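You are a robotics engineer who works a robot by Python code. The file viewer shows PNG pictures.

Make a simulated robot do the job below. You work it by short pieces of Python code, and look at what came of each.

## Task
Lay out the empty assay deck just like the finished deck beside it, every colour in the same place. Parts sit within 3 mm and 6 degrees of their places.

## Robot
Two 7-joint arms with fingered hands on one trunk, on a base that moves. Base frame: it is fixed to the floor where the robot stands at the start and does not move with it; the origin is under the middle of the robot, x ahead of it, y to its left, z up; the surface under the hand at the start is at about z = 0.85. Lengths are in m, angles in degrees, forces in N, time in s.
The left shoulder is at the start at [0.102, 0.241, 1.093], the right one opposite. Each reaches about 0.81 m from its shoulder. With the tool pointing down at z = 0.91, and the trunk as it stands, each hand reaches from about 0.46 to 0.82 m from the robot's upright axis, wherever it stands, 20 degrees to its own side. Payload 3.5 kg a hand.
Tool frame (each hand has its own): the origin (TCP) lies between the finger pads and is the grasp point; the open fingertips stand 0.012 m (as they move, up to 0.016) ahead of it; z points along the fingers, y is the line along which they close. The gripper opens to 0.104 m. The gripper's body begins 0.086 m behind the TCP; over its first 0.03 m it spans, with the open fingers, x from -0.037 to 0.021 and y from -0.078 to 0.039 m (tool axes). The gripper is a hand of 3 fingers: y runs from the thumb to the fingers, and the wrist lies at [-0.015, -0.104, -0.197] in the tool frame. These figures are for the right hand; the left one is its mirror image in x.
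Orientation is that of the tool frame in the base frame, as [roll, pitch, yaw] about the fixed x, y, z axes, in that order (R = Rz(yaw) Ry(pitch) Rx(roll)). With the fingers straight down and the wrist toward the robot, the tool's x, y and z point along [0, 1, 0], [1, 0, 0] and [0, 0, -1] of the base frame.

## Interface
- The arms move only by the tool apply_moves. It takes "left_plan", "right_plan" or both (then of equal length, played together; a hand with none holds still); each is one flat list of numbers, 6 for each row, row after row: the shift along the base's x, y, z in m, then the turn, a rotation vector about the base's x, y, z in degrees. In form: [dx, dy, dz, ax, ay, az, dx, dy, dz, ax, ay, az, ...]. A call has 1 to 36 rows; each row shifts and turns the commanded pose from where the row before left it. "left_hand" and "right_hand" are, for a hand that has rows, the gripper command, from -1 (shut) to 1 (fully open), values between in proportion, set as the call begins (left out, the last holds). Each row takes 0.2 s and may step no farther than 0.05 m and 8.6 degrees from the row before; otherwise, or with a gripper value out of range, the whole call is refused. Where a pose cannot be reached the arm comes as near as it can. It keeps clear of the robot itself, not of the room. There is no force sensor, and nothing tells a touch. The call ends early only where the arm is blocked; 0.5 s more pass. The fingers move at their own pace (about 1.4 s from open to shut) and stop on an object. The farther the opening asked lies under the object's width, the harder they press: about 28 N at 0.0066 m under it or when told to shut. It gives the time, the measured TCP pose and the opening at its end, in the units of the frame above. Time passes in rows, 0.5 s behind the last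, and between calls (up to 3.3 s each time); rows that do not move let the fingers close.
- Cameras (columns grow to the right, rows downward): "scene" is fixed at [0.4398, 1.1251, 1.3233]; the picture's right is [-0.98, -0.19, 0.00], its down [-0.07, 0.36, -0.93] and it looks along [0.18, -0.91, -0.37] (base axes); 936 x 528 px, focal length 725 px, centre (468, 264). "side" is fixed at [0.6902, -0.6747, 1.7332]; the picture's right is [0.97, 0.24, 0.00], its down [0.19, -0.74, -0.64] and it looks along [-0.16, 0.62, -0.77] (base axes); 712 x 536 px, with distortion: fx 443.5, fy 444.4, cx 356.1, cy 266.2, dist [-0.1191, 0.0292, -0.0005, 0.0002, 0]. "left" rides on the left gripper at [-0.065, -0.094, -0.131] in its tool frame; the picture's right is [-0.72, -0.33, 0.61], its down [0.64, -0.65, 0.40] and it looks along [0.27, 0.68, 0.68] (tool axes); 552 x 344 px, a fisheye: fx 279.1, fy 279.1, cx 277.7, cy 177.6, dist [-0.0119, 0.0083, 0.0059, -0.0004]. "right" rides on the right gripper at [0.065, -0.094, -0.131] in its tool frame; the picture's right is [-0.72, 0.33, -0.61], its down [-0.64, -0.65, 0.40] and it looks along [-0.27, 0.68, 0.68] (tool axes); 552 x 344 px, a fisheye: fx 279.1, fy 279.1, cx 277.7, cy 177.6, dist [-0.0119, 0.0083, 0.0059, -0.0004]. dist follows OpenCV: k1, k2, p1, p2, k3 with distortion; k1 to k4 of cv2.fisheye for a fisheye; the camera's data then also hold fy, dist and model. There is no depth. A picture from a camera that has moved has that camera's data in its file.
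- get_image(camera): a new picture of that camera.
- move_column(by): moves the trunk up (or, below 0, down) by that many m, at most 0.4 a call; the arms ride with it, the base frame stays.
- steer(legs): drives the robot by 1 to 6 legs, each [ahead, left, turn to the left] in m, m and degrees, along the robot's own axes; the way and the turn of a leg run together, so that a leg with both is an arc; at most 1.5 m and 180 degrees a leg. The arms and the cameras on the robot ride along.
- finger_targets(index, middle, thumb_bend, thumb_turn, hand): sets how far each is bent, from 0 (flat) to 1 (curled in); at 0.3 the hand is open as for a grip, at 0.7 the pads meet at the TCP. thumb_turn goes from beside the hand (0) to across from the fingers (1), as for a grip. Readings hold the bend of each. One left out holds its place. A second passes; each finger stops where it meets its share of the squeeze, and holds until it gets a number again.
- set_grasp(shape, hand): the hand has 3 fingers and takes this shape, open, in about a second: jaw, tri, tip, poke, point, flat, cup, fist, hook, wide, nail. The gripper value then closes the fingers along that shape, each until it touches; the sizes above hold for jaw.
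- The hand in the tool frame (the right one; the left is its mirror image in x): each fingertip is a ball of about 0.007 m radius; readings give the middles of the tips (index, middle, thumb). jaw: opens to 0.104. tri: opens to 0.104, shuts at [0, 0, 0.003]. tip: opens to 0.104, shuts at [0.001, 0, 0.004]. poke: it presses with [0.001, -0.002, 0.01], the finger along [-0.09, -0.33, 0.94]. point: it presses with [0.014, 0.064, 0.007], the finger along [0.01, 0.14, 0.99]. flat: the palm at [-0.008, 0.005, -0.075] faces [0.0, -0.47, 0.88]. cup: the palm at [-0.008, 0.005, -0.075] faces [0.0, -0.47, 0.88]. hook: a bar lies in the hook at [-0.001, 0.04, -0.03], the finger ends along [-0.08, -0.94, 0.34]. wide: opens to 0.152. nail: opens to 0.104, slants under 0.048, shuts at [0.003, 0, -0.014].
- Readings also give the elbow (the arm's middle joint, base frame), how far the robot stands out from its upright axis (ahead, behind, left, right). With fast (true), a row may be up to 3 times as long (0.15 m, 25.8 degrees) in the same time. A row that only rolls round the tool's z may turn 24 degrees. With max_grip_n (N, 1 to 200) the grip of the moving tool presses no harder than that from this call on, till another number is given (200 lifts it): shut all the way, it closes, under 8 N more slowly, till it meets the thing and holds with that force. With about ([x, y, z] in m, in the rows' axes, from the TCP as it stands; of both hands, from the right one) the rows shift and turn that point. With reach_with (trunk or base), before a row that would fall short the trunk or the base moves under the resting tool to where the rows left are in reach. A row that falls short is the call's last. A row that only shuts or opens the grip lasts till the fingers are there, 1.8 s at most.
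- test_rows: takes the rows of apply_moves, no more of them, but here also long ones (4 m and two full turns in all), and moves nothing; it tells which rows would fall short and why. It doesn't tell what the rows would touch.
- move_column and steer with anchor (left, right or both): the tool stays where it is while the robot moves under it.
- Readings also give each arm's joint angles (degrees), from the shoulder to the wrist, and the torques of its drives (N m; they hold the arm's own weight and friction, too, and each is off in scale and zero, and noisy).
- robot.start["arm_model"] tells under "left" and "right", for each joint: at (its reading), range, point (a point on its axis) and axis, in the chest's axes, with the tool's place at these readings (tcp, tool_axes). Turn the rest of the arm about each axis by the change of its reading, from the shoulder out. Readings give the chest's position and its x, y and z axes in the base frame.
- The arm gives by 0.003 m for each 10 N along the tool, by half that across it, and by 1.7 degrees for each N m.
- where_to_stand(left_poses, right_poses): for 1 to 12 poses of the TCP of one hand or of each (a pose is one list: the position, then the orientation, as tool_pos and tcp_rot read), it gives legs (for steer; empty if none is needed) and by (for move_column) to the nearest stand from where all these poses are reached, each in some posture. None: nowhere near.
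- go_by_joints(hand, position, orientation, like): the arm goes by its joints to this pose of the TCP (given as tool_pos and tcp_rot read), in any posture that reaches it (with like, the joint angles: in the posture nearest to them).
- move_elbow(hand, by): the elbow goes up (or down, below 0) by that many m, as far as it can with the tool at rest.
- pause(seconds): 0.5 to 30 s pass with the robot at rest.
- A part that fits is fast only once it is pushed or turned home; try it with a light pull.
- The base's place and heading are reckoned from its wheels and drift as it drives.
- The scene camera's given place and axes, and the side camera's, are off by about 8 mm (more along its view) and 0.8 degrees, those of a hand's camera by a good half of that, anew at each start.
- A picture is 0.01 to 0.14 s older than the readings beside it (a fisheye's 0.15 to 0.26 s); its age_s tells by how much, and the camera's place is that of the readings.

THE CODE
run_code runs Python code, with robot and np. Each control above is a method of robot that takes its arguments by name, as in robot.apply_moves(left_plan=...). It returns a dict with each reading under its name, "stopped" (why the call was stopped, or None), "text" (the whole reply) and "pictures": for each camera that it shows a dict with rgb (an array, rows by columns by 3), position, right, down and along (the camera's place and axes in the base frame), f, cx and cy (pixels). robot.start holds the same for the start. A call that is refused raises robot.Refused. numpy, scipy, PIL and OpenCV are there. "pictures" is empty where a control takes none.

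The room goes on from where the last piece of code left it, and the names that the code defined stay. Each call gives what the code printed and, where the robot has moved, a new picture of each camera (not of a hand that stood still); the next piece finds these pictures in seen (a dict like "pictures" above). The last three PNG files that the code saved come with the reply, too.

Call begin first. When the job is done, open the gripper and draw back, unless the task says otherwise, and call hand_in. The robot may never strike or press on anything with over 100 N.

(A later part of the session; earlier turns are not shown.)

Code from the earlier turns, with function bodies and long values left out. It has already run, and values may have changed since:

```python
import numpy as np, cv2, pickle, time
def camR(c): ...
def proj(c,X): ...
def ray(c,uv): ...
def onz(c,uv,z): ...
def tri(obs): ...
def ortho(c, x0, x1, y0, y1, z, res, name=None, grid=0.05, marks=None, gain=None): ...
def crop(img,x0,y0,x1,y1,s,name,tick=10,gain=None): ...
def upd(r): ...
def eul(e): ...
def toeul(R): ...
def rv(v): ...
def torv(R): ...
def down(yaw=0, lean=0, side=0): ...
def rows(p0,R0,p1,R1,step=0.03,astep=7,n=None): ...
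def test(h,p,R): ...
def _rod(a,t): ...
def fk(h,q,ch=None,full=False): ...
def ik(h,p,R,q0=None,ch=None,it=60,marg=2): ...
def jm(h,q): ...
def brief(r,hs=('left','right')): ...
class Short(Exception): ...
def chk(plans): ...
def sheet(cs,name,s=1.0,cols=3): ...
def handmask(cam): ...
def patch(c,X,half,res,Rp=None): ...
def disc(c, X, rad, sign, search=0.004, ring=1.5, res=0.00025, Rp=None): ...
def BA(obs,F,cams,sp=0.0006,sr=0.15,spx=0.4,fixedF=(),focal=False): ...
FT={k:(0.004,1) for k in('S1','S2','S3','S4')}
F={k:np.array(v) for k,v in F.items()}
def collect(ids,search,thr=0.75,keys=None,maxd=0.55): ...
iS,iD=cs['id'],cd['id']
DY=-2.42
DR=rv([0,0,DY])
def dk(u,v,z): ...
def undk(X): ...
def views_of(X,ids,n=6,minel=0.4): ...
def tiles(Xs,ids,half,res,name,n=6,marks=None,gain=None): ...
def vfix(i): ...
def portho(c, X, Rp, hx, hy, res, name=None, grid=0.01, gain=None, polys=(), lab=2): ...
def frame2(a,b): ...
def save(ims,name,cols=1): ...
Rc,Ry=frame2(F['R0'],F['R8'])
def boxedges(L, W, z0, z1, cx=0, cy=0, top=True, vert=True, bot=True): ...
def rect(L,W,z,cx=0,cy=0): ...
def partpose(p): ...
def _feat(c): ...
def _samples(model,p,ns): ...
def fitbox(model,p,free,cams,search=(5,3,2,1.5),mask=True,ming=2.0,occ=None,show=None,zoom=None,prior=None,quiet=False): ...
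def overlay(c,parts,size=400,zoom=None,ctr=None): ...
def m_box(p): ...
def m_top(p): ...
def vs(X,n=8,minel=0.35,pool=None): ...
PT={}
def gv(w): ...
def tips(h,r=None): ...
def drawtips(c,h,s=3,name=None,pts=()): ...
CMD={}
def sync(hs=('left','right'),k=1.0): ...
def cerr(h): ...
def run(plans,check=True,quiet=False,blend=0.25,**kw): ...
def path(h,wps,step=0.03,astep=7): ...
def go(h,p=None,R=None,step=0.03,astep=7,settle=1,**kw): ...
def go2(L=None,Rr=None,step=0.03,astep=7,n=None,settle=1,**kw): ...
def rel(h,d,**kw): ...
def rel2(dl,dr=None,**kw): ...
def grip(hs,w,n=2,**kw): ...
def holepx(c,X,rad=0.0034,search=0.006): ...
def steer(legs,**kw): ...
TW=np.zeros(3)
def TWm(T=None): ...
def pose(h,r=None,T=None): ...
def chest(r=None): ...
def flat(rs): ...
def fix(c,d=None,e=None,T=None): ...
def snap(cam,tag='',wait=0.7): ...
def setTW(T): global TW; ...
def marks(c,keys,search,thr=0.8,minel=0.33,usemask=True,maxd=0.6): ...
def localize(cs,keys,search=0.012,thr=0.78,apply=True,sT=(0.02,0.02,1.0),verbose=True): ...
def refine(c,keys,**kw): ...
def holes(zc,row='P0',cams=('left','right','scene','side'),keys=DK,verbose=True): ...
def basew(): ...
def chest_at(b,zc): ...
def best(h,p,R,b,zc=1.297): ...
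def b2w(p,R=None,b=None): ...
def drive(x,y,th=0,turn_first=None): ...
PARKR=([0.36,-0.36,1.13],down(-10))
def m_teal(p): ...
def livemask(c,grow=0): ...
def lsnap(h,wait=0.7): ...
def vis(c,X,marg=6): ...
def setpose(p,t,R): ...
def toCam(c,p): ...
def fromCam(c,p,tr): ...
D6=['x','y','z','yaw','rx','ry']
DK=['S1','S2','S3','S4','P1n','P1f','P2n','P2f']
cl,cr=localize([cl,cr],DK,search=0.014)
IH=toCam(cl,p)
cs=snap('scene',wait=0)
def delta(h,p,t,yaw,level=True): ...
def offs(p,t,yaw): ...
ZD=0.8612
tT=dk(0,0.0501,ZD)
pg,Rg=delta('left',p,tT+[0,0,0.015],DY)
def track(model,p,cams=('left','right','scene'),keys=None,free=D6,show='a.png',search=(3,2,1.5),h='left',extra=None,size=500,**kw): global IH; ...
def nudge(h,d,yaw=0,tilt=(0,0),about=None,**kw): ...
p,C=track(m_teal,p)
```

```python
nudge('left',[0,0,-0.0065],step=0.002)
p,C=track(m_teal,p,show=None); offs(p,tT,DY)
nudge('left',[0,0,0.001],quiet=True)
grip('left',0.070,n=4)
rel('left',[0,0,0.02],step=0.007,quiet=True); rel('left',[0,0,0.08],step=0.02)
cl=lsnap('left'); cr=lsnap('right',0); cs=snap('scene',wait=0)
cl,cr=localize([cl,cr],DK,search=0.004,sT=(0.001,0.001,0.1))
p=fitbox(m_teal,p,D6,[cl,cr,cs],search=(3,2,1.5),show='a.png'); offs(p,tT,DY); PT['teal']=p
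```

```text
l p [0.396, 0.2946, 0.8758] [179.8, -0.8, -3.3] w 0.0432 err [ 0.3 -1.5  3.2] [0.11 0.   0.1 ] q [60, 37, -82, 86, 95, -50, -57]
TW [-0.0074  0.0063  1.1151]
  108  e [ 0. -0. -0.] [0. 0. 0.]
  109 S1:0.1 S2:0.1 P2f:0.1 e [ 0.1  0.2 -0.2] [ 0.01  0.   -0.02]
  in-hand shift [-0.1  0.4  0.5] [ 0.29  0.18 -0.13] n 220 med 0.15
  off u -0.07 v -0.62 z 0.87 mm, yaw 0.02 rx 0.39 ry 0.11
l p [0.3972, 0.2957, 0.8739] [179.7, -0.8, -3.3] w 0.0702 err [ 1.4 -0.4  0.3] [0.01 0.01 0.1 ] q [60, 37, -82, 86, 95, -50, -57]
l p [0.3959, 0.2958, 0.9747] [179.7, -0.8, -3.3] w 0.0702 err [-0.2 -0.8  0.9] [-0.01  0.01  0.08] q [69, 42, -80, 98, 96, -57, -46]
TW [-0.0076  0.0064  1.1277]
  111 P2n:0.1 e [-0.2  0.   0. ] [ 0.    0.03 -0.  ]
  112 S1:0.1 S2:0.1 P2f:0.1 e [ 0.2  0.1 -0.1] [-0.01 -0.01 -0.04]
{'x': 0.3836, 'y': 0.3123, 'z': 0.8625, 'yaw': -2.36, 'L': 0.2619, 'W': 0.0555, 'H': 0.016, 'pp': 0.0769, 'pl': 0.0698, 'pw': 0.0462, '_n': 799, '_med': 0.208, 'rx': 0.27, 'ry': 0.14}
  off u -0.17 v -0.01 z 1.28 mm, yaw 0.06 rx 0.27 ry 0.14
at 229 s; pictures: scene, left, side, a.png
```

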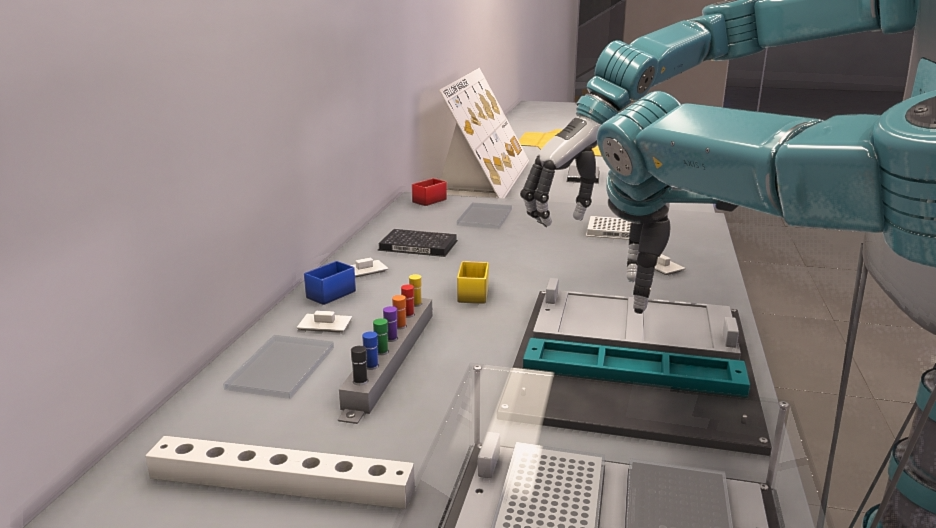

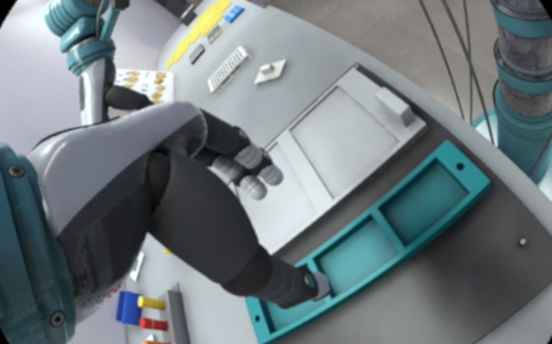

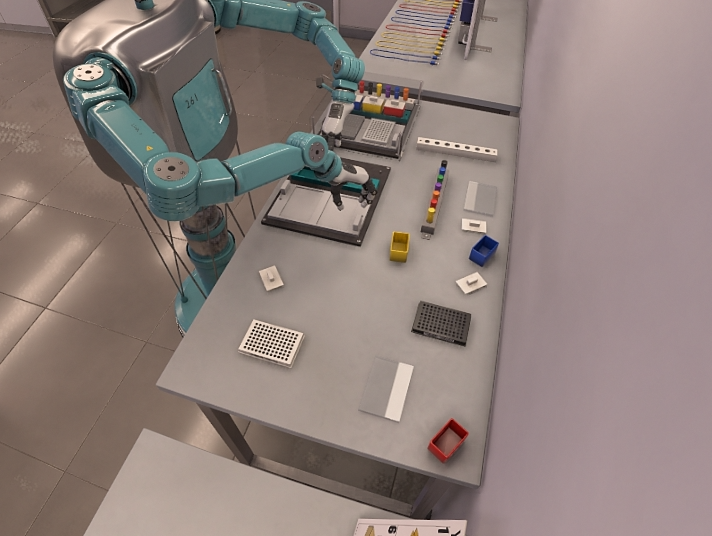

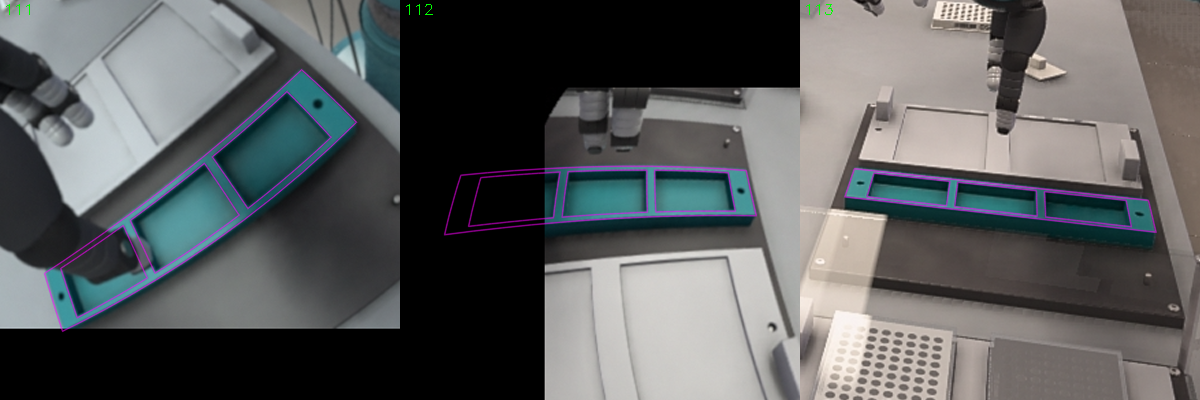

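```python
ZD=0.862
for k,pk in(('TDn','P1n'),('TDf','P1f')):
    X=np.r_[F[pk][:2],0.8788]; O=[]
    for c in(cl,cr,cs):
        if vis(c,X):
            Y,s=disc(c,X,0.0033,-1,0.003); O.append((c,proj(c,Y))); print(k,c['cam'],np.round((Y-X)*1000,2),round(s,2))
    F[k]=X; FT[k]=(0.0033,-1)
def reach(h,p,R,b,zc=1.297):
    cp,cR=chest_at(b,zc); s=1 if h=='left' else -1; sh=cp+cR@[0.02,s*0.2405,0]; w=np.array(p)+R@[s*0.015,-0.104,-0.197]; return round(float(np.linalg.norm(w-sh)),3)
for zc in(1.297,1.25):
  for b in([0,0.40,-45],[0,0.5,-45],[0,0.5,-60],[0,0.55,-75],[-0.02,0.55,-75],[0,0.6,-90]):
    print(zc,b,reach('left',[0.7243,0.5722,0.868],down(-88.8),b,zc),best('left',[0.7243,0.5722,0.868],down(-88.8),b,zc)[:1])
for b in([0,0.5,-60],[-0.02,0.55,-75],[-0.05,0.3,-30],[-0.05,0.25,0]): print(b,best('left',[0.387,0.392,0.88],down(-92.4),b)[:1])
# outline of the robot in the side picture: table edge
print(onz(vfix(iD),np.array([(157,385),(254,226),(350,77),(480,487),(520,117)],float),0.85))
```

```text
TDn left [-0.15 -0.37  0.  ] 0.99
TDn scene [ 0.1  -0.65  0.  ] 0.98
TDf right [-0.54  0.12  0.  ] 0.99
TDf scene [-0.34  0.21  0.  ] 0.97
1.297 [0, 0.4, -45] 0.6 []
1.297 [0, 0.5, -45] 0.586 [(9, [54, 47, -32, 11, 98, -72, -100])]
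1.297 [0, 0.5, -60] 0.565 [(38, [3, 60, 15, 40, 99, -72, -91])]
1.297 [0, 0.55, -75] 0.555 [(45, [-8, 88, -70, 47, 34, 56, 53])]
1.297 [-0.02, 0.55, -75] 0.573 [(31, [-8, 81, -60, 33, 20, 61, 62])]
1.297 [0, 0.6, -90] 0.56 [(32, [-34, 43, 76, 43, 85, -79, -91])]
1.25 [0, 0.4, -45] 0.577 [(26, [41, 64, -29, 28, 110, -78, -99])]
1.25 [0, 0.5, -45] 0.56 [(42, [42, 61, -32, 44, 106, -69, -82])]
1.25 [0, 0.5, -60] 0.543 [(40, [-10, 61, 30, 54, 98, -75, -82])]
1.25 [0, 0.55, -75] 0.537 [(49, [-7, 98, -78, 57, 45, 59, 47])]
1.25 [-0.02, 0.55, -75] 0.555 [(45, [-9, 93, -72, 47, 39, 62, 54])]
1.25 [0, 0.6, -90] 0.546 [(29, [-37, 41, 83, 53, 84, -85, -85])]
[0, 0.5, -60] [(13, [22, 83, -70, 131, 12, -30, 52])]
[-0.02, 0.55, -75] [(13, [29, 94, -86, 131, -15, -28, 88])]
[-0.05, 0.3, -30] [(32, [36, 78, -71, 112, 92, -29, -44])]
[-0.05, 0.25, 0] [(55, [52, 39, -68, 85, 92, -60, -62])]
[[ 0.1902 -0.4088  0.85  ]
 [ 0.2148  0.0869  0.85  ]
 [ 0.2598  0.9704  0.85  ]
 [ 0.8812 -0.4416  0.85  ]
 [ 0.9383  0.8594  0.85  ]]
at 229 s; pictures: none, as the robot has not moved
```

```python
DK=['S1','S2','S3','S4','P2n','P2f','TDn','TDf']
go('right',*b2w(*PARKR),quiet=True)
go('left',*b2w([0.45,0.35,1.10],down(-35)),left_hand=gv(0.06))
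drive(-0.08,0.25,-55); print(basew())
cs=snap('scene',wait=0); cd=snap('side',wait=0)
b=basew(); im=cs['rgb'].copy()
for rad in(0.15,0.2,0.25):
    for z in(0.85,0.95):
        a=np.linspace(-1.57,1.57,40); uv=proj(cs,np.stack([b[0]+rad*np.cos(a),b[1]+rad*np.sin(a),0*a+z],1)); cv2.polylines(im,[uv.astype(np.int32)],False,(255,0,255) if z>0.9 else (0,255,0),1)
crop(im,636,60,936,528,2,'a.png',tick=0);
```

```text
l p [0.4203, 0.5336, 1.0995] [179.8, 0.0, 53.1] w 0.0604 err [-0.2  0.8 -0.5] [-0.12 -0.16 -0.3 ] q [76, 80, -70, 111, 92, -56, -6]
base [-0.0392  0.1955 -1.6   ] -> [-0.0673, 0.2483, -58.2] stands out [0.52, 0.24, 0.598, 0.609]
[ -0.0798   0.2533 -57.0723]
at 239 s; pictures: scene, right, left, side, a.png
```

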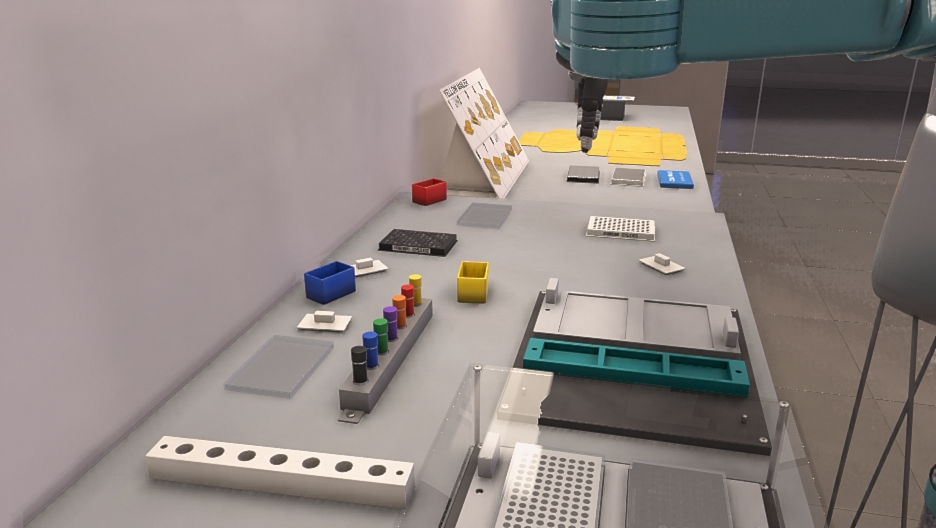

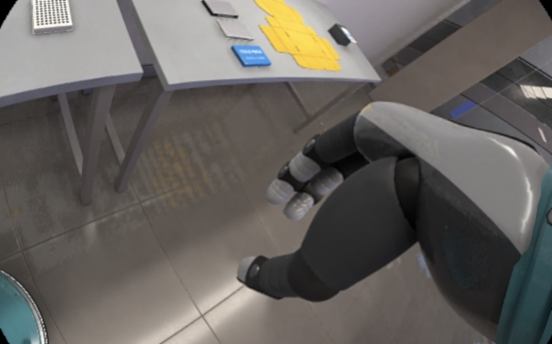

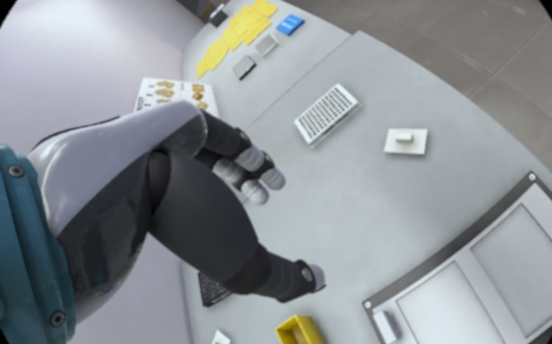

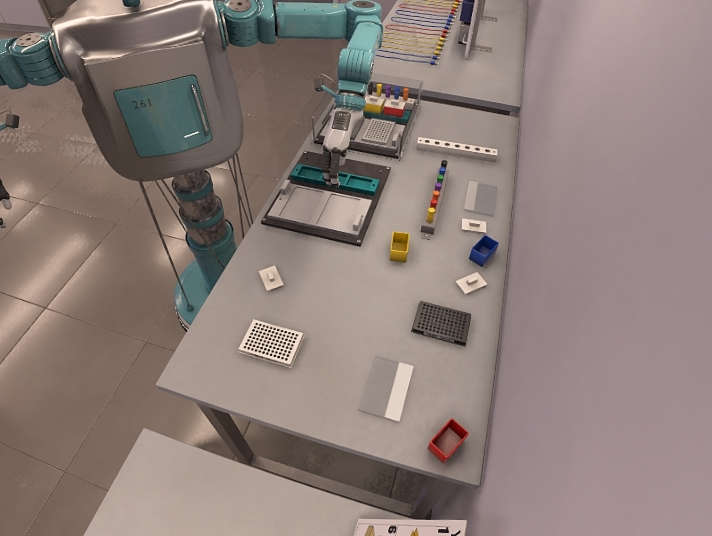

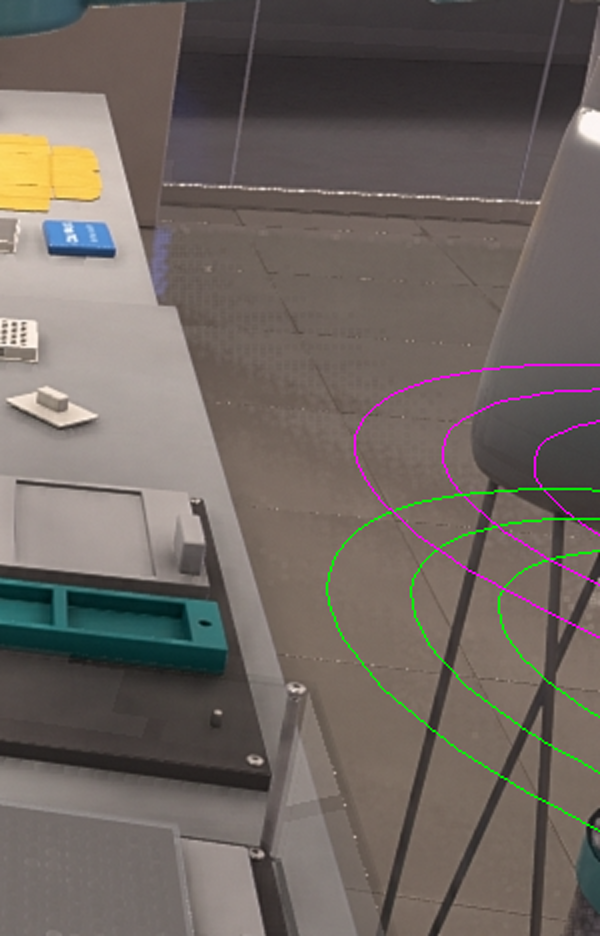

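```python
drive(-0.03,0.50,-57); print(basew())
drive(0.005,0.50,basew()[2]); print(basew())
go('left',[0.66,0.56,1.04],down(-75)); c1=lsnap('left')
go('left',[0.715,0.572,0.97],down(Ry-90)); c2=lsnap('left')
RK=['R%d'%i for i in range(9)]
c1,c2=localize([c1,c2],RK[1:8]+['Kf','S2'],search=0.014)
c1,c2=localize([c1,c2],RK+['Kf','S2'],search=0.003); print(basew())
```

```text
base [ -0.0673   0.2483 -58.2   ] -> [-0.0168, 0.4941, -58.4] stands out [0.52, 0.24, 0.598, 0.609]
[ -0.0342   0.5001 -57.2723]
base [ -0.0168   0.4941 -58.4   ] -> [0.0223, 0.4931, -58.4] stands out [0.52, 0.24, 0.598, 0.609]
[  0.0049   0.4998 -57.2723]
l p [0.6771, 0.5421, 1.0403] [-179.9, 0.3, 13.8] w 0.0604 err [-1.3  1.7  0.3] [ 0.02  0.32 -0.07] q [73, 112, -89, 97, 125, -43, -51]
l p [0.7344, 0.5521, 0.9697] [-180.0, 0.0, 0.3] w 0.0604 err [ 0.7  0.8 -0.3] [0.   0.   0.19] q [78, 94, -105, 65, 147, -54, -87]
no marks
no marks
[  0.0049   0.4998 -57.2723]
at 250 s; pictures: scene, right, left, side
```

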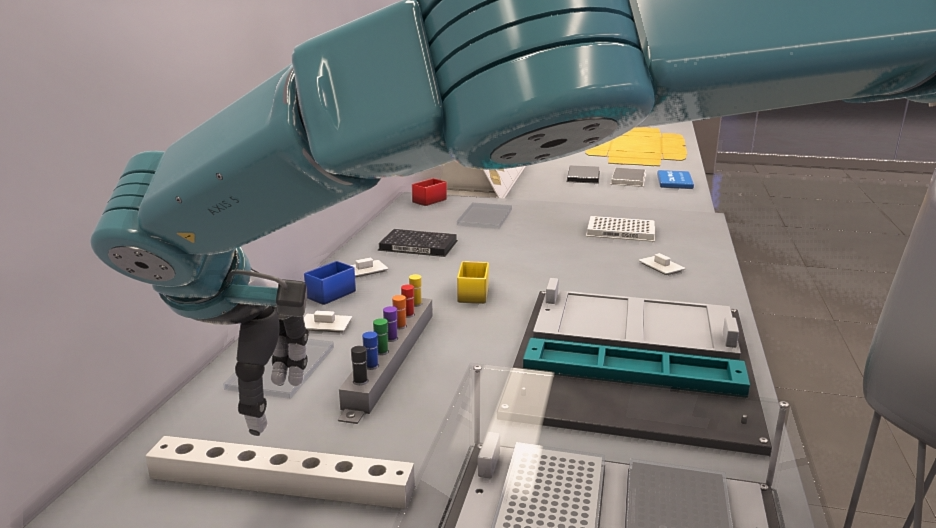

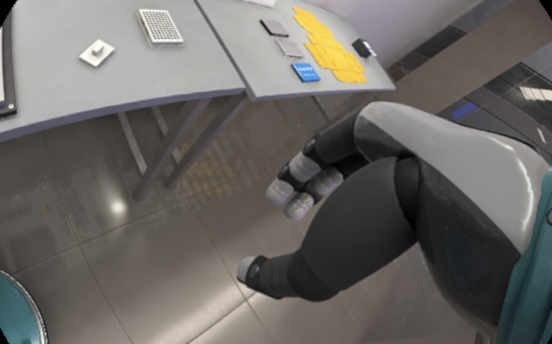

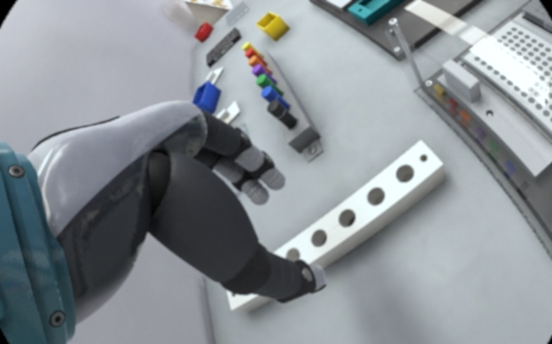

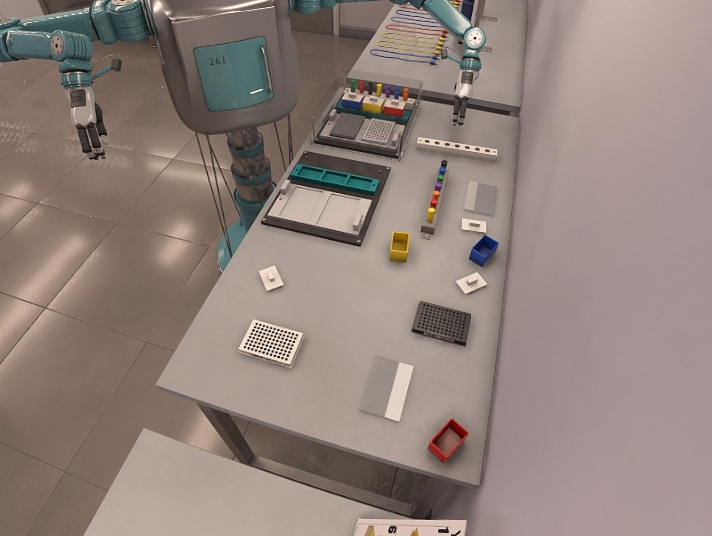

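```python
def scoremap(c,X,rad,sign,search,res=0.001):
    ring=1.6 if rad<0.006 else 1.4; nt=int(round(rad*ring/res)); ns=int(round(search/res))
    im=patch(c,X,(nt+ns)*res,res).astype(np.float32).mean(2)
    g=np.arange(-nt,nt+1)*res; rr=np.hypot(g[:,None],g[None,:]); px=np.linalg.norm(X-c['position'])/c['f']
    T=(sign*(1/(1+np.exp(np.clip((rr-rad)/(0.6*px),-30,30))))).astype(np.float32); M=(rr<=rad*ring).astype(np.float32); T0=((T-(T*M).sum()/M.sum())*M).astype(np.float32)
    num=cv2.matchTemplate(im,T0,cv2.TM_CCORR); s1=cv2.matchTemplate(im,M,cv2.TM_CCORR); s2=cv2.matchTemplate(im*im,M,cv2.TM_CCORR)
    S=num/np.sqrt((T0**2).sum()*np.maximum(s2-s1*s1/M.sum(),100*M.sum()))
    return cv2.GaussianBlur(cv2.dilate(np.clip(S,0,1)**4,np.ones((3,3))),(0,0),1.0)
def coarse(cs,keys,rng=0.04,arng=4):
    L=[]
    for c in cs:
        c=fix(c,T=TW)
        for k in keys:
            d=F[k]-c['position']
            if vis(c,F[k]) and np.linalg.norm(d)<0.6 and -d[2]/np.linalg.norm(d)>0.33: L.append((F[k],scoremap(c,F[k],*FT[k],rng+0.02)))
    if not L: print('nothing in view'); return
    m=np.mean([x for x,_ in L],0); n=int(rng*1000); N=(L[0][1].shape[0]-1)//2; bestv=(-1,)
    for a in np.arange(-arng,arng+.01,0.25):
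        S=0
        for X,M in L:
            o=np.clip(np.round(((rv([0,0,a])@(X-m))-(X-m))[:2]*1000).astype(int),-19,19); S=S+M[N+o[0]-n:N+o[0]+n+1,N+o[1]-n:N+o[1]+n+1]
        i,j=np.unravel_index(S.argmax(),S.shape); v=S[i,j]-0.01*a*a
        if v>bestv[0]: bestv=(v,a,(i-n)/1000,(j-n)/1000)
    v,a,dx,dy=bestv; print('coarse: score %.1f of %d, turn %.2f shift %.3f %.3f'%(v,len(L),a,dx,dy))
    # seen = Rz(a)(X-m)+m+d  ->  X = Rz(-a)(seen-m-d)+m
    A,b=TWm(); b2=rv([0,0,-a])@(b-m-[dx,dy,0])+m; setTW([b2[0],b2[1],TW[2]-a])
coarse([c1,c2],RK+['Kf','S2'])
c1,c2=localize([c1,c2],RK+['Kf','S2'],search=0.005); print(basew())
def m_rack(p):
    e=boxedges(p['L'],p['W'],0,p['H'],bot=False,vert=False)
    for u,r in [(0.033*k,p['hr']) for k in range(-3,4)]+[(-0.121,0.0033),(0.121,0.0033)]:
        n=12 if r>0.005 else 6; a=np.arange(n)*2*np.pi/n
        for t in a:
            ctr=np.array([u+r*np.cos(t),r*np.sin(t),p['H']]); d=np.array([-np.sin(t),np.cos(t),0])*r*0.15; e.append((ctr-d,ctr+d,[(0,0,1)]))
    return e
PT['rack']=fitbox(m_rack,dict(x=Rc[0],y=Rc[1],z=0.850,yaw=Ry,L=0.262,W=0.034,H=0.0264,hr=0.0084),['x','y','yaw','L','W','H','hr'],[c1,c2,vfix(iS),vfix(61)],search=(2,1.5),show='a.png')
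```

```text
coarse: score 9.4 of 17, turn -2.00 shift 0.009 -0.030
TW [0.0014 0.012  3.1563]
  116 R0:0.1 R1:0.2 R2:0.2 R3:0.3 Kf:0.6 S2:0.2 e [ 0.1  0.1 -1. ] [ 0.09 -0.02 -0.02]
  117 R0:0.2 R1:0.2 R2:0.1 R3:0.1 R4:0.2 Kf:0.5 S2:0.1 e [-0.1 -0.1 -0.3] [ 0.01 -0.01  0.02]
[ -0.0035   0.5056 -55.2437]
{'x': 0.7247, 'y': 0.5721, 'z': 0.85, 'yaw': 1.19, 'L': 0.2615, 'W': 0.034, 'H': 0.0262, 'hr': 0.0082, '_n': 1141, '_med': 0.1433}
at 250 s; pictures: a.png
```

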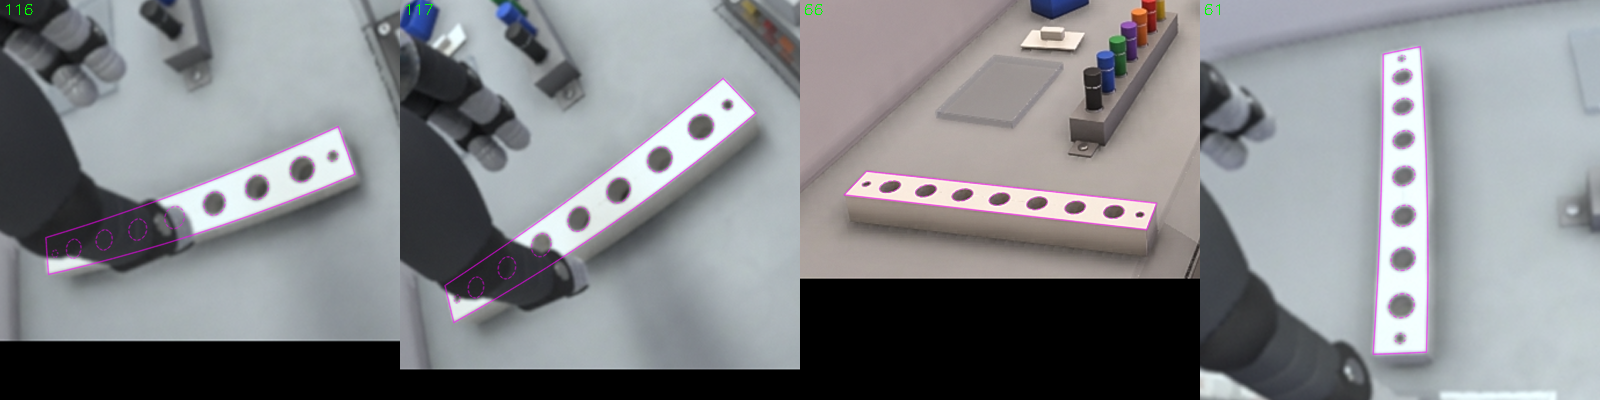

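```python
p=dict(PT['rack']); p.update(rx=0,ry=0); Rg=down(p['yaw']-90)
go('left',[p['x']+0.0003,p['y'],0.905],Rg,step=0.015)
go('left',[p['x']+0.0003,p['y'],0.871],Rg,step=0.007)
r=grip('left',None,n=4); print(r['left_fingertips'])
c1=lsnap('left'); p=fitbox(m_rack,p,['x','y','yaw','z'],[c1],search=(4,2,1.5)); IH=toCam(c1,p)
rel('left',[0,0,0.015],step=0.004,blend=0)
c2=lsnap('left'); p=fitbox(m_rack,fromCam(c2,p,IH),D6,[c2],search=(4,2,1.5),show='a.png'); IH=toCam(c2,p)
```

```text
l p [0.7529, 0.5197, 0.9063] [180.0, -0.1, -1.8] w 0.0604 err [-0.4  0.3  1.3] [ 0.   -0.1   0.16] q [67, 79, -107, 46, 165, -54, -101]
l p [0.7542, 0.5196, 0.8708] [180.0, -0.2, -1.7] w 0.0604 err [ 0.9  0.3 -0.2] [ 0.   -0.2   0.26] q [51, 73, -92, 37, 165, -57, -104]
l p [0.7542, 0.5198, 0.8707] [180.0, -0.2, -1.7] w 0.0241 err [ 0.6  0.4 -0.3] [ 0.   -0.15  0.2 ] q [51, 73, -92, 37, 165, -57, -104]
[[-0.0064, 0.0191, 0.0038], [0.0106, 0.0199, 0.0037], [0.0004, -0.0237, 0.0029]]
{'x': 0.7234, 'y': 0.5728, 'z': 0.8497, 'yaw': 1.64, 'L': 0.2615, 'W': 0.034, 'H': 0.0262, 'hr': 0.0082, '_n': 277, '_med': 0.2216, 'rx': 0, 'ry': 0}
l p [0.7541, 0.5194, 0.8854] [180.0, -0.2, -1.7] w 0.0242 err [ 0.6  0.  -0.6] [ 0.   -0.15  0.2 ] q [47, 74, -82, 40, 158, -57, -101]
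{'x': 0.7246, 'y': 0.5722, 'z': 0.8662, 'yaw': 1.67, 'L': 0.2615, 'W': 0.034, 'H': 0.0262, 'hr': 0.0082, '_n': 277, '_med': 0.2425, 'rx': 0.37, 'ry': 0.13}
at 258 s; pictures: scene, left, side, a.png
```

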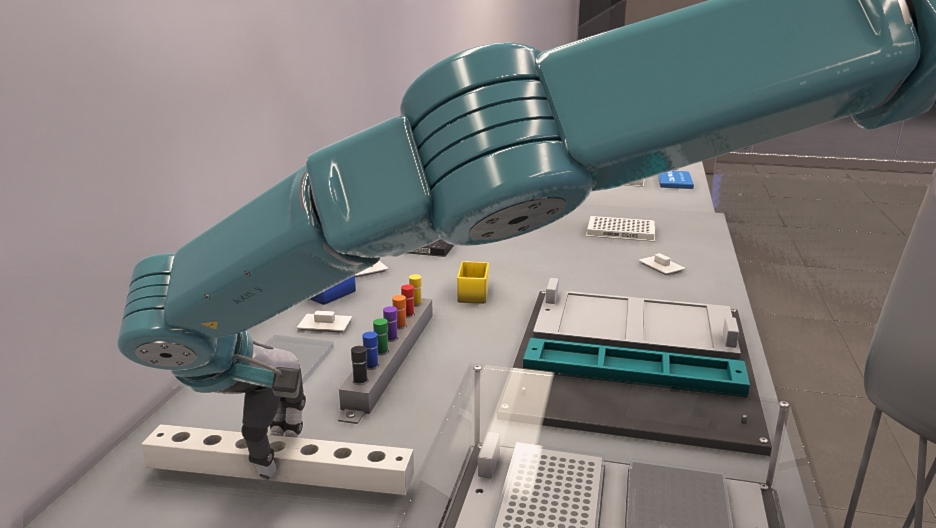

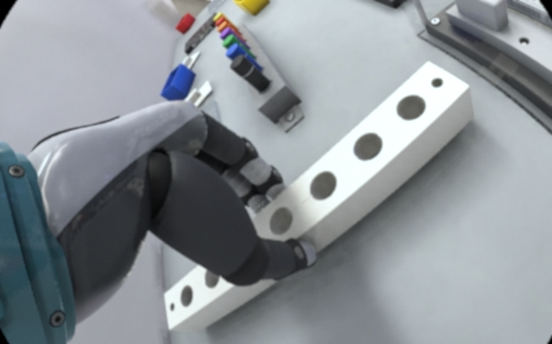

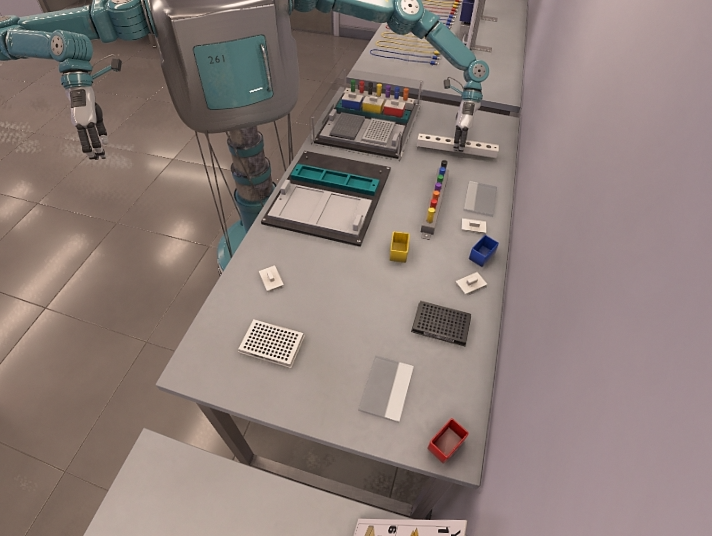

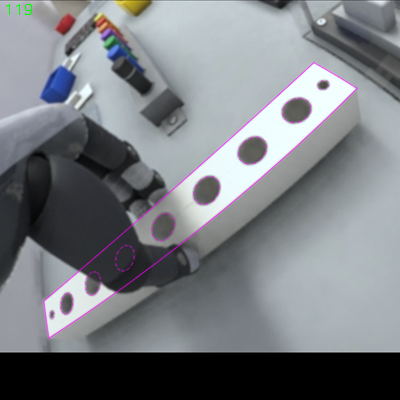

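```python
rel('left',[0,0,0.145],step=0.015,blend=0)
go('left',[0.52,0.33,1.03],down(-105),step=0.02,astep=4)
drive(-0.06,0.25,0); print(basew())
go('left',[0.40,0.37,1.02],down(-92.4),step=0.02,astep=4)
go('right',[0.47,0.14,1.0],down(38))
cl=lsnap('left'); cr=lsnap('right',0)
coarse([cl,cr],DK)
cl,cr=localize([cl,cr],DK,search=0.005); print(basew())
p=fitbox(m_rack,fromCam(cl,p,IH),D6,[cl],search=(4,2,1.5)); IH=toCam(cl,p)
```

```text
l p [0.7539, 0.52, 1.0318] [180.0, -0.2, -1.7] w 0.0233 err [0.3 0.6 0.9] [ 0.   -0.15  0.2 ] q [60, 92, -73, 62, 137, -63, -78]
l p [0.5365, 0.2895, 1.0306] [179.8, -0.3, -18.4] w 0.0234 err [1.2 0.6 0.6] [-0.27 -0.24 -0.24] q [61, 77, -65, 107, 97, -51, -28]
base [  0.0223   0.4931 -58.4   ] -> [-0.044, 0.2473, -1.6] stands out [0.497, 0.24, 0.594, 0.609]
[-0.0561  0.2565  1.5563]
l p [0.4175, 0.3368, 1.0189] [-179.8, 0.0, -5.3] w 0.0235 err [-0.3  1.3 -1.1] [ 0.2  -0.01  0.26] q [69, 37, -69, 91, 97, -69, -48]
r p [0.4757, 0.1013, 0.9999] [-179.7, -0.1, 124.9] w 0.0395 err [ 0.8 -0.6 -0.1] [-0.11  0.3   0.06] q [78, 41, -87, 99, -119, 51, -152]
coarse: score 3.9 of 9, turn 1.00 shift -0.003 0.015
TW [-0.0022  0.0056  1.9959]
  120 S3:0.1 P2n:0.2 e [-0.3  0.1  0.1] [ 0.01  0.06 -0.02]
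  121 S2:0.1 P2f:0.1 TDf:0.2 e [ 0.3 -0.1  0.1] [-0.02 -0.06 -0.05]
[-0.0546  0.2512  0.3959]
{'x': 0.4037, 'y': 0.3558, 'z': 0.9986, 'yaw': -4.61, 'L': 0.2615, 'W': 0.034, 'H': 0.0262, 'hr': 0.0082, '_n': 275, '_med': 0.2127, 'rx': 0.3, 'ry': 0.15}
at 276 s; pictures: scene, right, left, side
```

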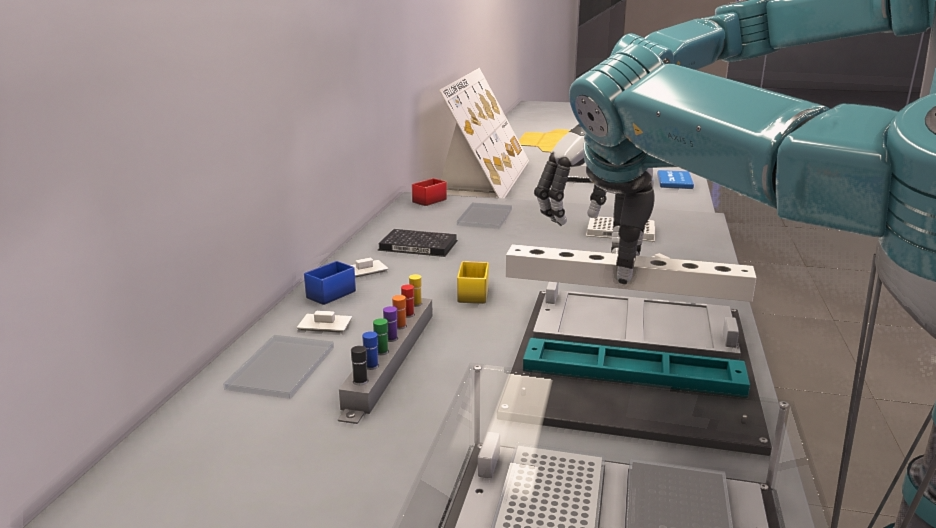

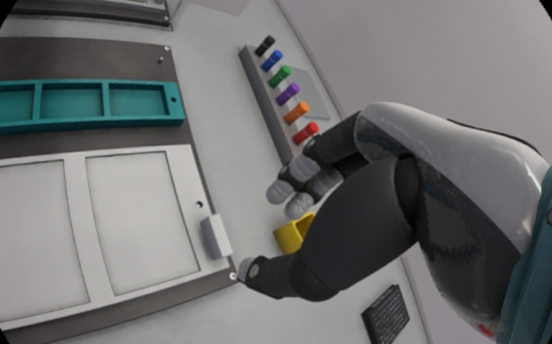

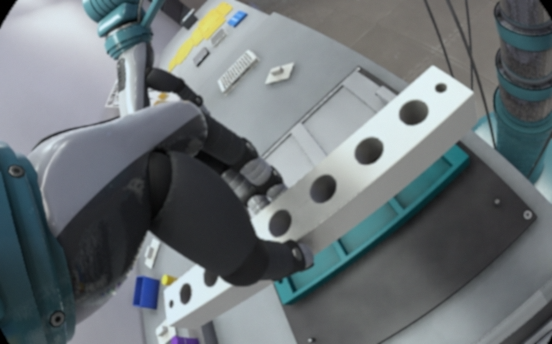

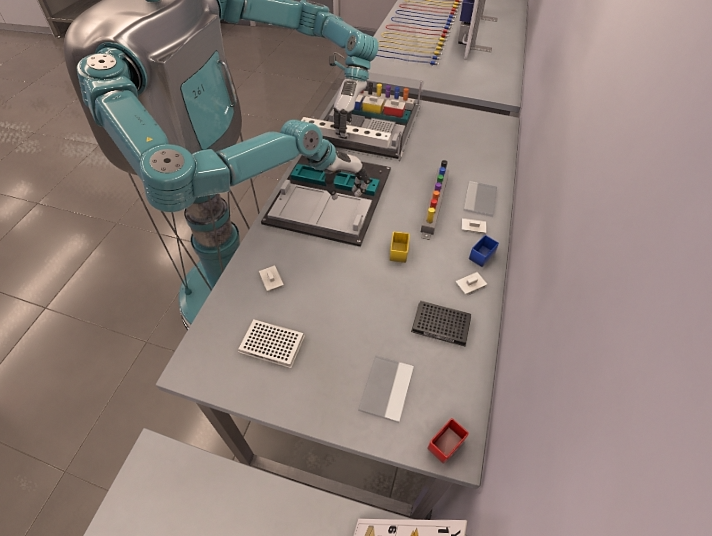

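```python
tR=dk(0,0.130,ZD)
pg,Rg=delta('left',p,tR+[0,0,0.014],DY)
go('left',pg+[0,0,0.04],Rg,step=0.02,quiet=True,blend=0)
go('right',[0.47,0.21,0.985],down(38),quiet=True)
go('left',pg,Rg,step=0.008,blend=0)
p,C=track(m_rack,p); offs(p,tR,DY)
C=holes(p['z']+0.0263,'P2',keys=DK)
```

```text
l p [0.4025, 0.3727, 0.8953] [179.4, -0.1, -3.1] w 0.0232 err [ 0.3 -0.  -1.9] [-0.35  0.05  0.2 ] q [56, 40, -71, 85, 95, -58, -61]
TW [-0.0023  0.0054  1.9919]
  122 S3:0.1 TDn:0.1 e [-0.2 -0.   0.2] [-0.02  0.04 -0.01]
  123 TDf:0.1 e [ 0.1 -0.2 -0. ] [-0.03 -0.01 -0.02]
  in-hand shift [-0.5 -0.3 -0.1] [-0.29 -0.21  1.69] n 280 med 0.22
  off u -0.90 v -0.66 z 12.23 mm, yaw 1.48 rx -0.55 ry -0.01
  left P2n [-0.93 -3.47] 0.99 [436.8  84.4]
  scene P2n [-0.77 -4.59] 0.98 [748.8 388.8]
  side P2n [-1.38 -1.71] 0.9 [304.8 148.6]
P2n 3D off [-0.41 -2.7   1.01] z 0.9015
  left P2f [-1.1   2.91] 0.97 [171.2 306.9]
  right P2f [0.87 5.16] 0.99 [189.6  81.8]
  scene P2f [-0.16  1.62] 0.98 [524.1 365.1]
  side P2f [-0.25  3.41] 0.95 [380.8 161.8]
P2f 3D off [-0.66  3.25  0.65] z 0.9012
at 281 s; pictures: scene, right, left, side, a.png
```

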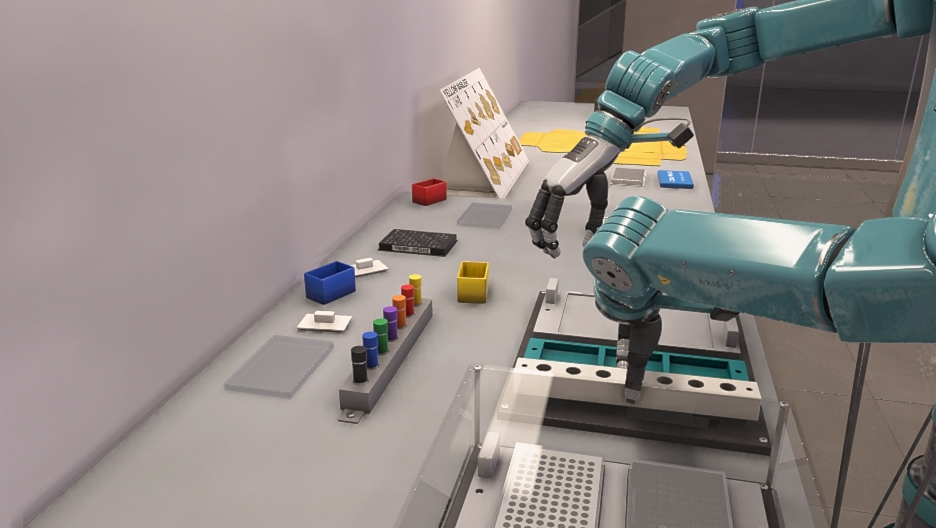

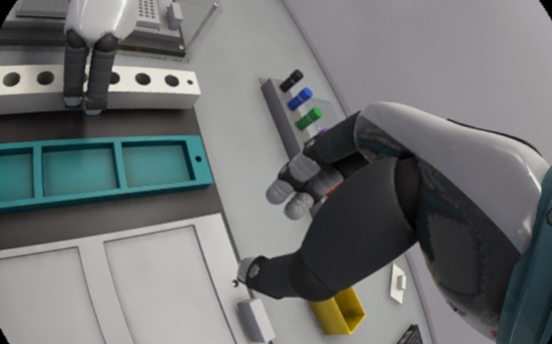

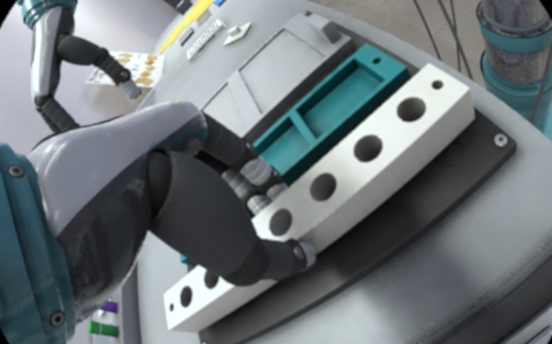

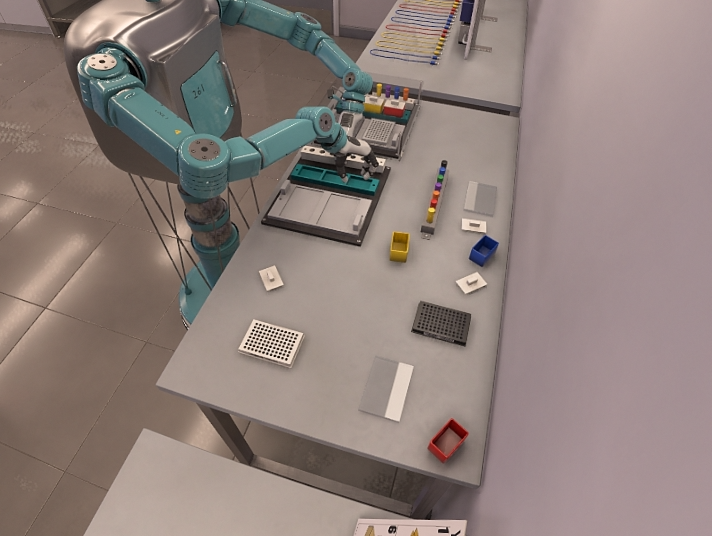

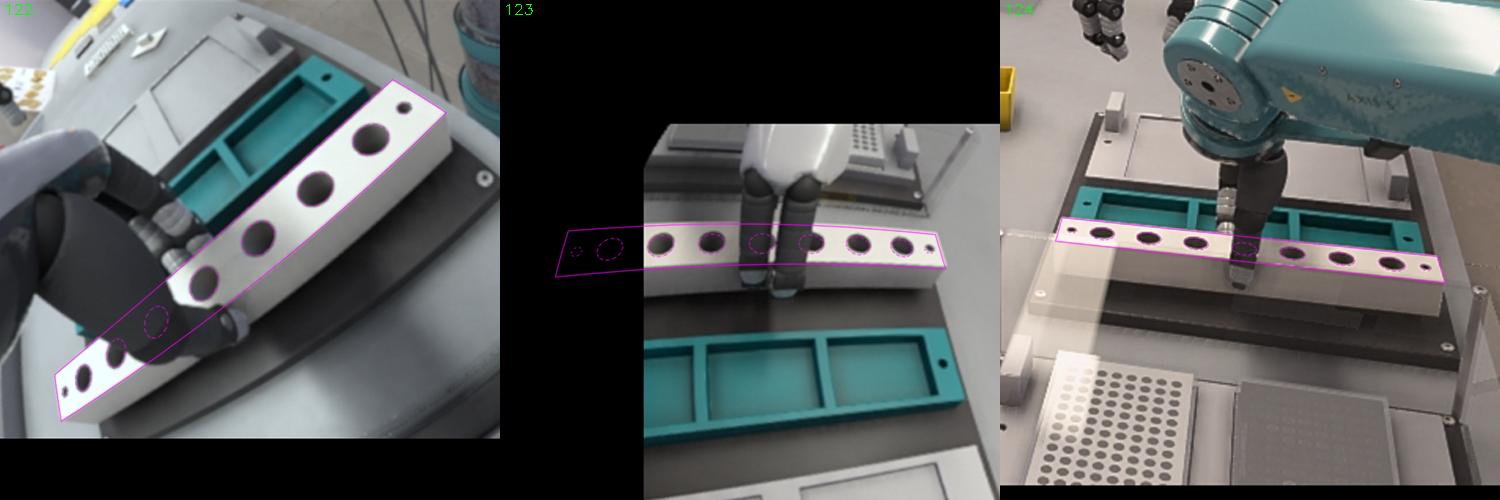

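```python
nudge('left',[0.0006,-0.0002,0],-1.42,tilt=(0.3,0),astep=0.4)
p,C=track(m_rack,p,show=None); offs(p,tR,DY)
C=holes(p['z']+0.027,'P2',keys=DK)
```

```text
l p [0.4027, 0.3713, 0.8971] [-180.0, 0.1, -4.6] w 0.0232 err [-0.1 -1.2 -0.1] [-0.04  0.24  0.12] q [56, 39, -72, 84, 95, -60, -62]
TW [-0.002   0.0053  1.9544]
  129 S3:0.1 TDn:0.1 e [ 0.3 -0.3 -0.1] [-0.01 -0.04  0.06]
  130 TDf:0.1 e [-0.1  0.  -0.1] [0.   0.03 0.01]
  in-hand shift [-0. -0. -0.] [-0.05 -0.03  0.04] n 281 med 0.21
  off u -0.75 v -1.11 z 12.70 mm, yaw 0.11 rx -0.19 ry 0.06
  left P2n [-0.43 -0.74] 0.99 [436.8  84.5]
  scene P2n [-0.23 -1.19] 0.98 [749.  389.5]
  side P2n [-0.37 -0.02] 0.95 [305.3 148.1]
P2n 3D off [-0.13 -0.38  0.49] z 0.9022
  left P2f [-2.56  0.2 ] 0.97 [171.2 306.9]
  right P2f [0.23 0.53] 0.99 [190.3  84.1]
  scene P2f [-0.39  0.35] 0.97 [524.4 363.6]
  side P2f [-0.68 -0.24] 0.92 [380.4 162.2]
P2f 3D off [-0.65 -0.28 -0.41] z 0.9013
at 284 s; pictures: scene, side
```

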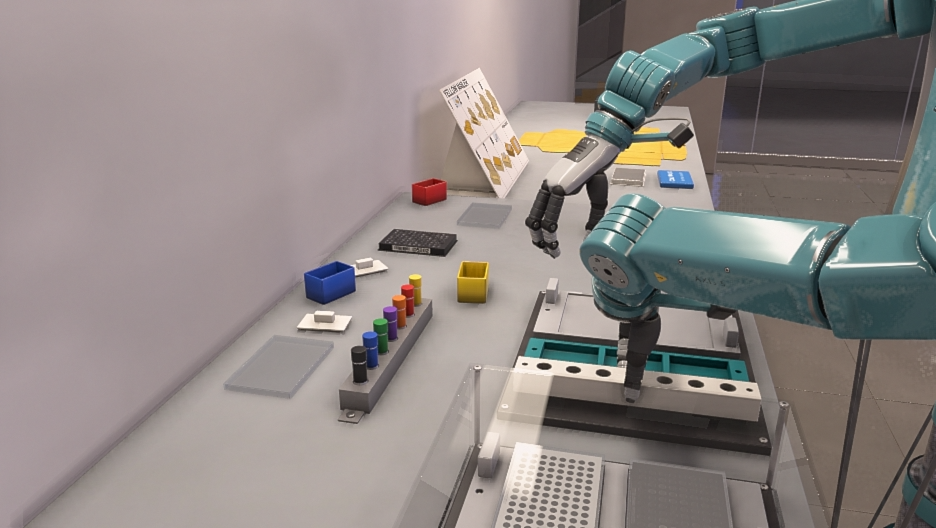

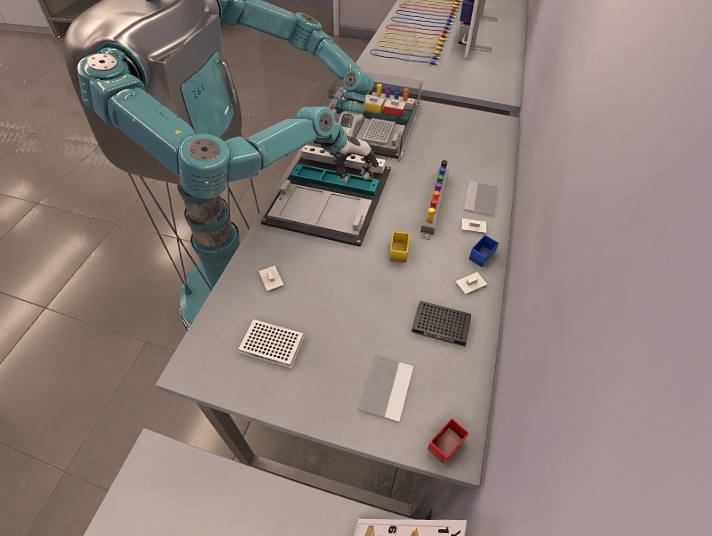

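```python
nudge('left',[0.0003,0.0003,-0.002],quiet=True)
nudge('left',[0,0,-0.0075],step=0.002)
p,C=track(m_rack,p,show=None); offs(p,tR,DY)
if abs(p['ry'])<0.6 and p['z']<ZD+0.0055:
    nudge('left',[0,0,-0.0055],step=0.002)
    p,C=track(m_rack,p,show='a.png'); offs(p,tR,DY)
```

```text
l p [0.4035, 0.372, 0.8871] [-180.0, 0.1, -4.6] w 0.0232 err [ 0.4 -0.8 -0.6] [-0.04  0.24  0.12] q [55, 39, -72, 83, 95, -59, -63]
TW [-0.0024  0.0049  1.9809]
  136 S3:0.2 TDn:0.1 e [-0.2 -0.8  0.2] [-0.06  0.04  0.02]
  137 TDf:0.0 e [0. 0. 0.] [ 0.01 -0.01  0.  ]
  in-hand shift [0. 0. 0.] [ 0.07  0.   -0.  ] n 285 med 0.21
  off u -0.51 v -0.40 z 3.74 mm, yaw 0.14 rx -0.06 ry 0.13
l p [0.4024, 0.3726, 0.8832] [179.9, 0.1, -4.5] w 0.0234 err [-0.7 -0.2  1. ] [-0.14  0.24  0.22] q [55, 38, -72, 82, 95, -59, -64]
TW [-0.0022  0.0051  1.9765]
  139 S3:0.1 TDn:0.2 e [ 0.  -0.6  0.5] [-0.09  0.03  0.06]
  140 TDf:0.0 e [-0.   0.1  0. ] [0.01 0.   0.01]
  in-hand shift [ 0.  -0.   0.3] [-0.35  0.05 -0.01] n 285 med 0.19
  off u -0.68 v -0.37 z -0.19 mm, yaw 0.21 rx -0.58 ry 0.04
at 288 s; pictures: scene, left, side, a.png
```

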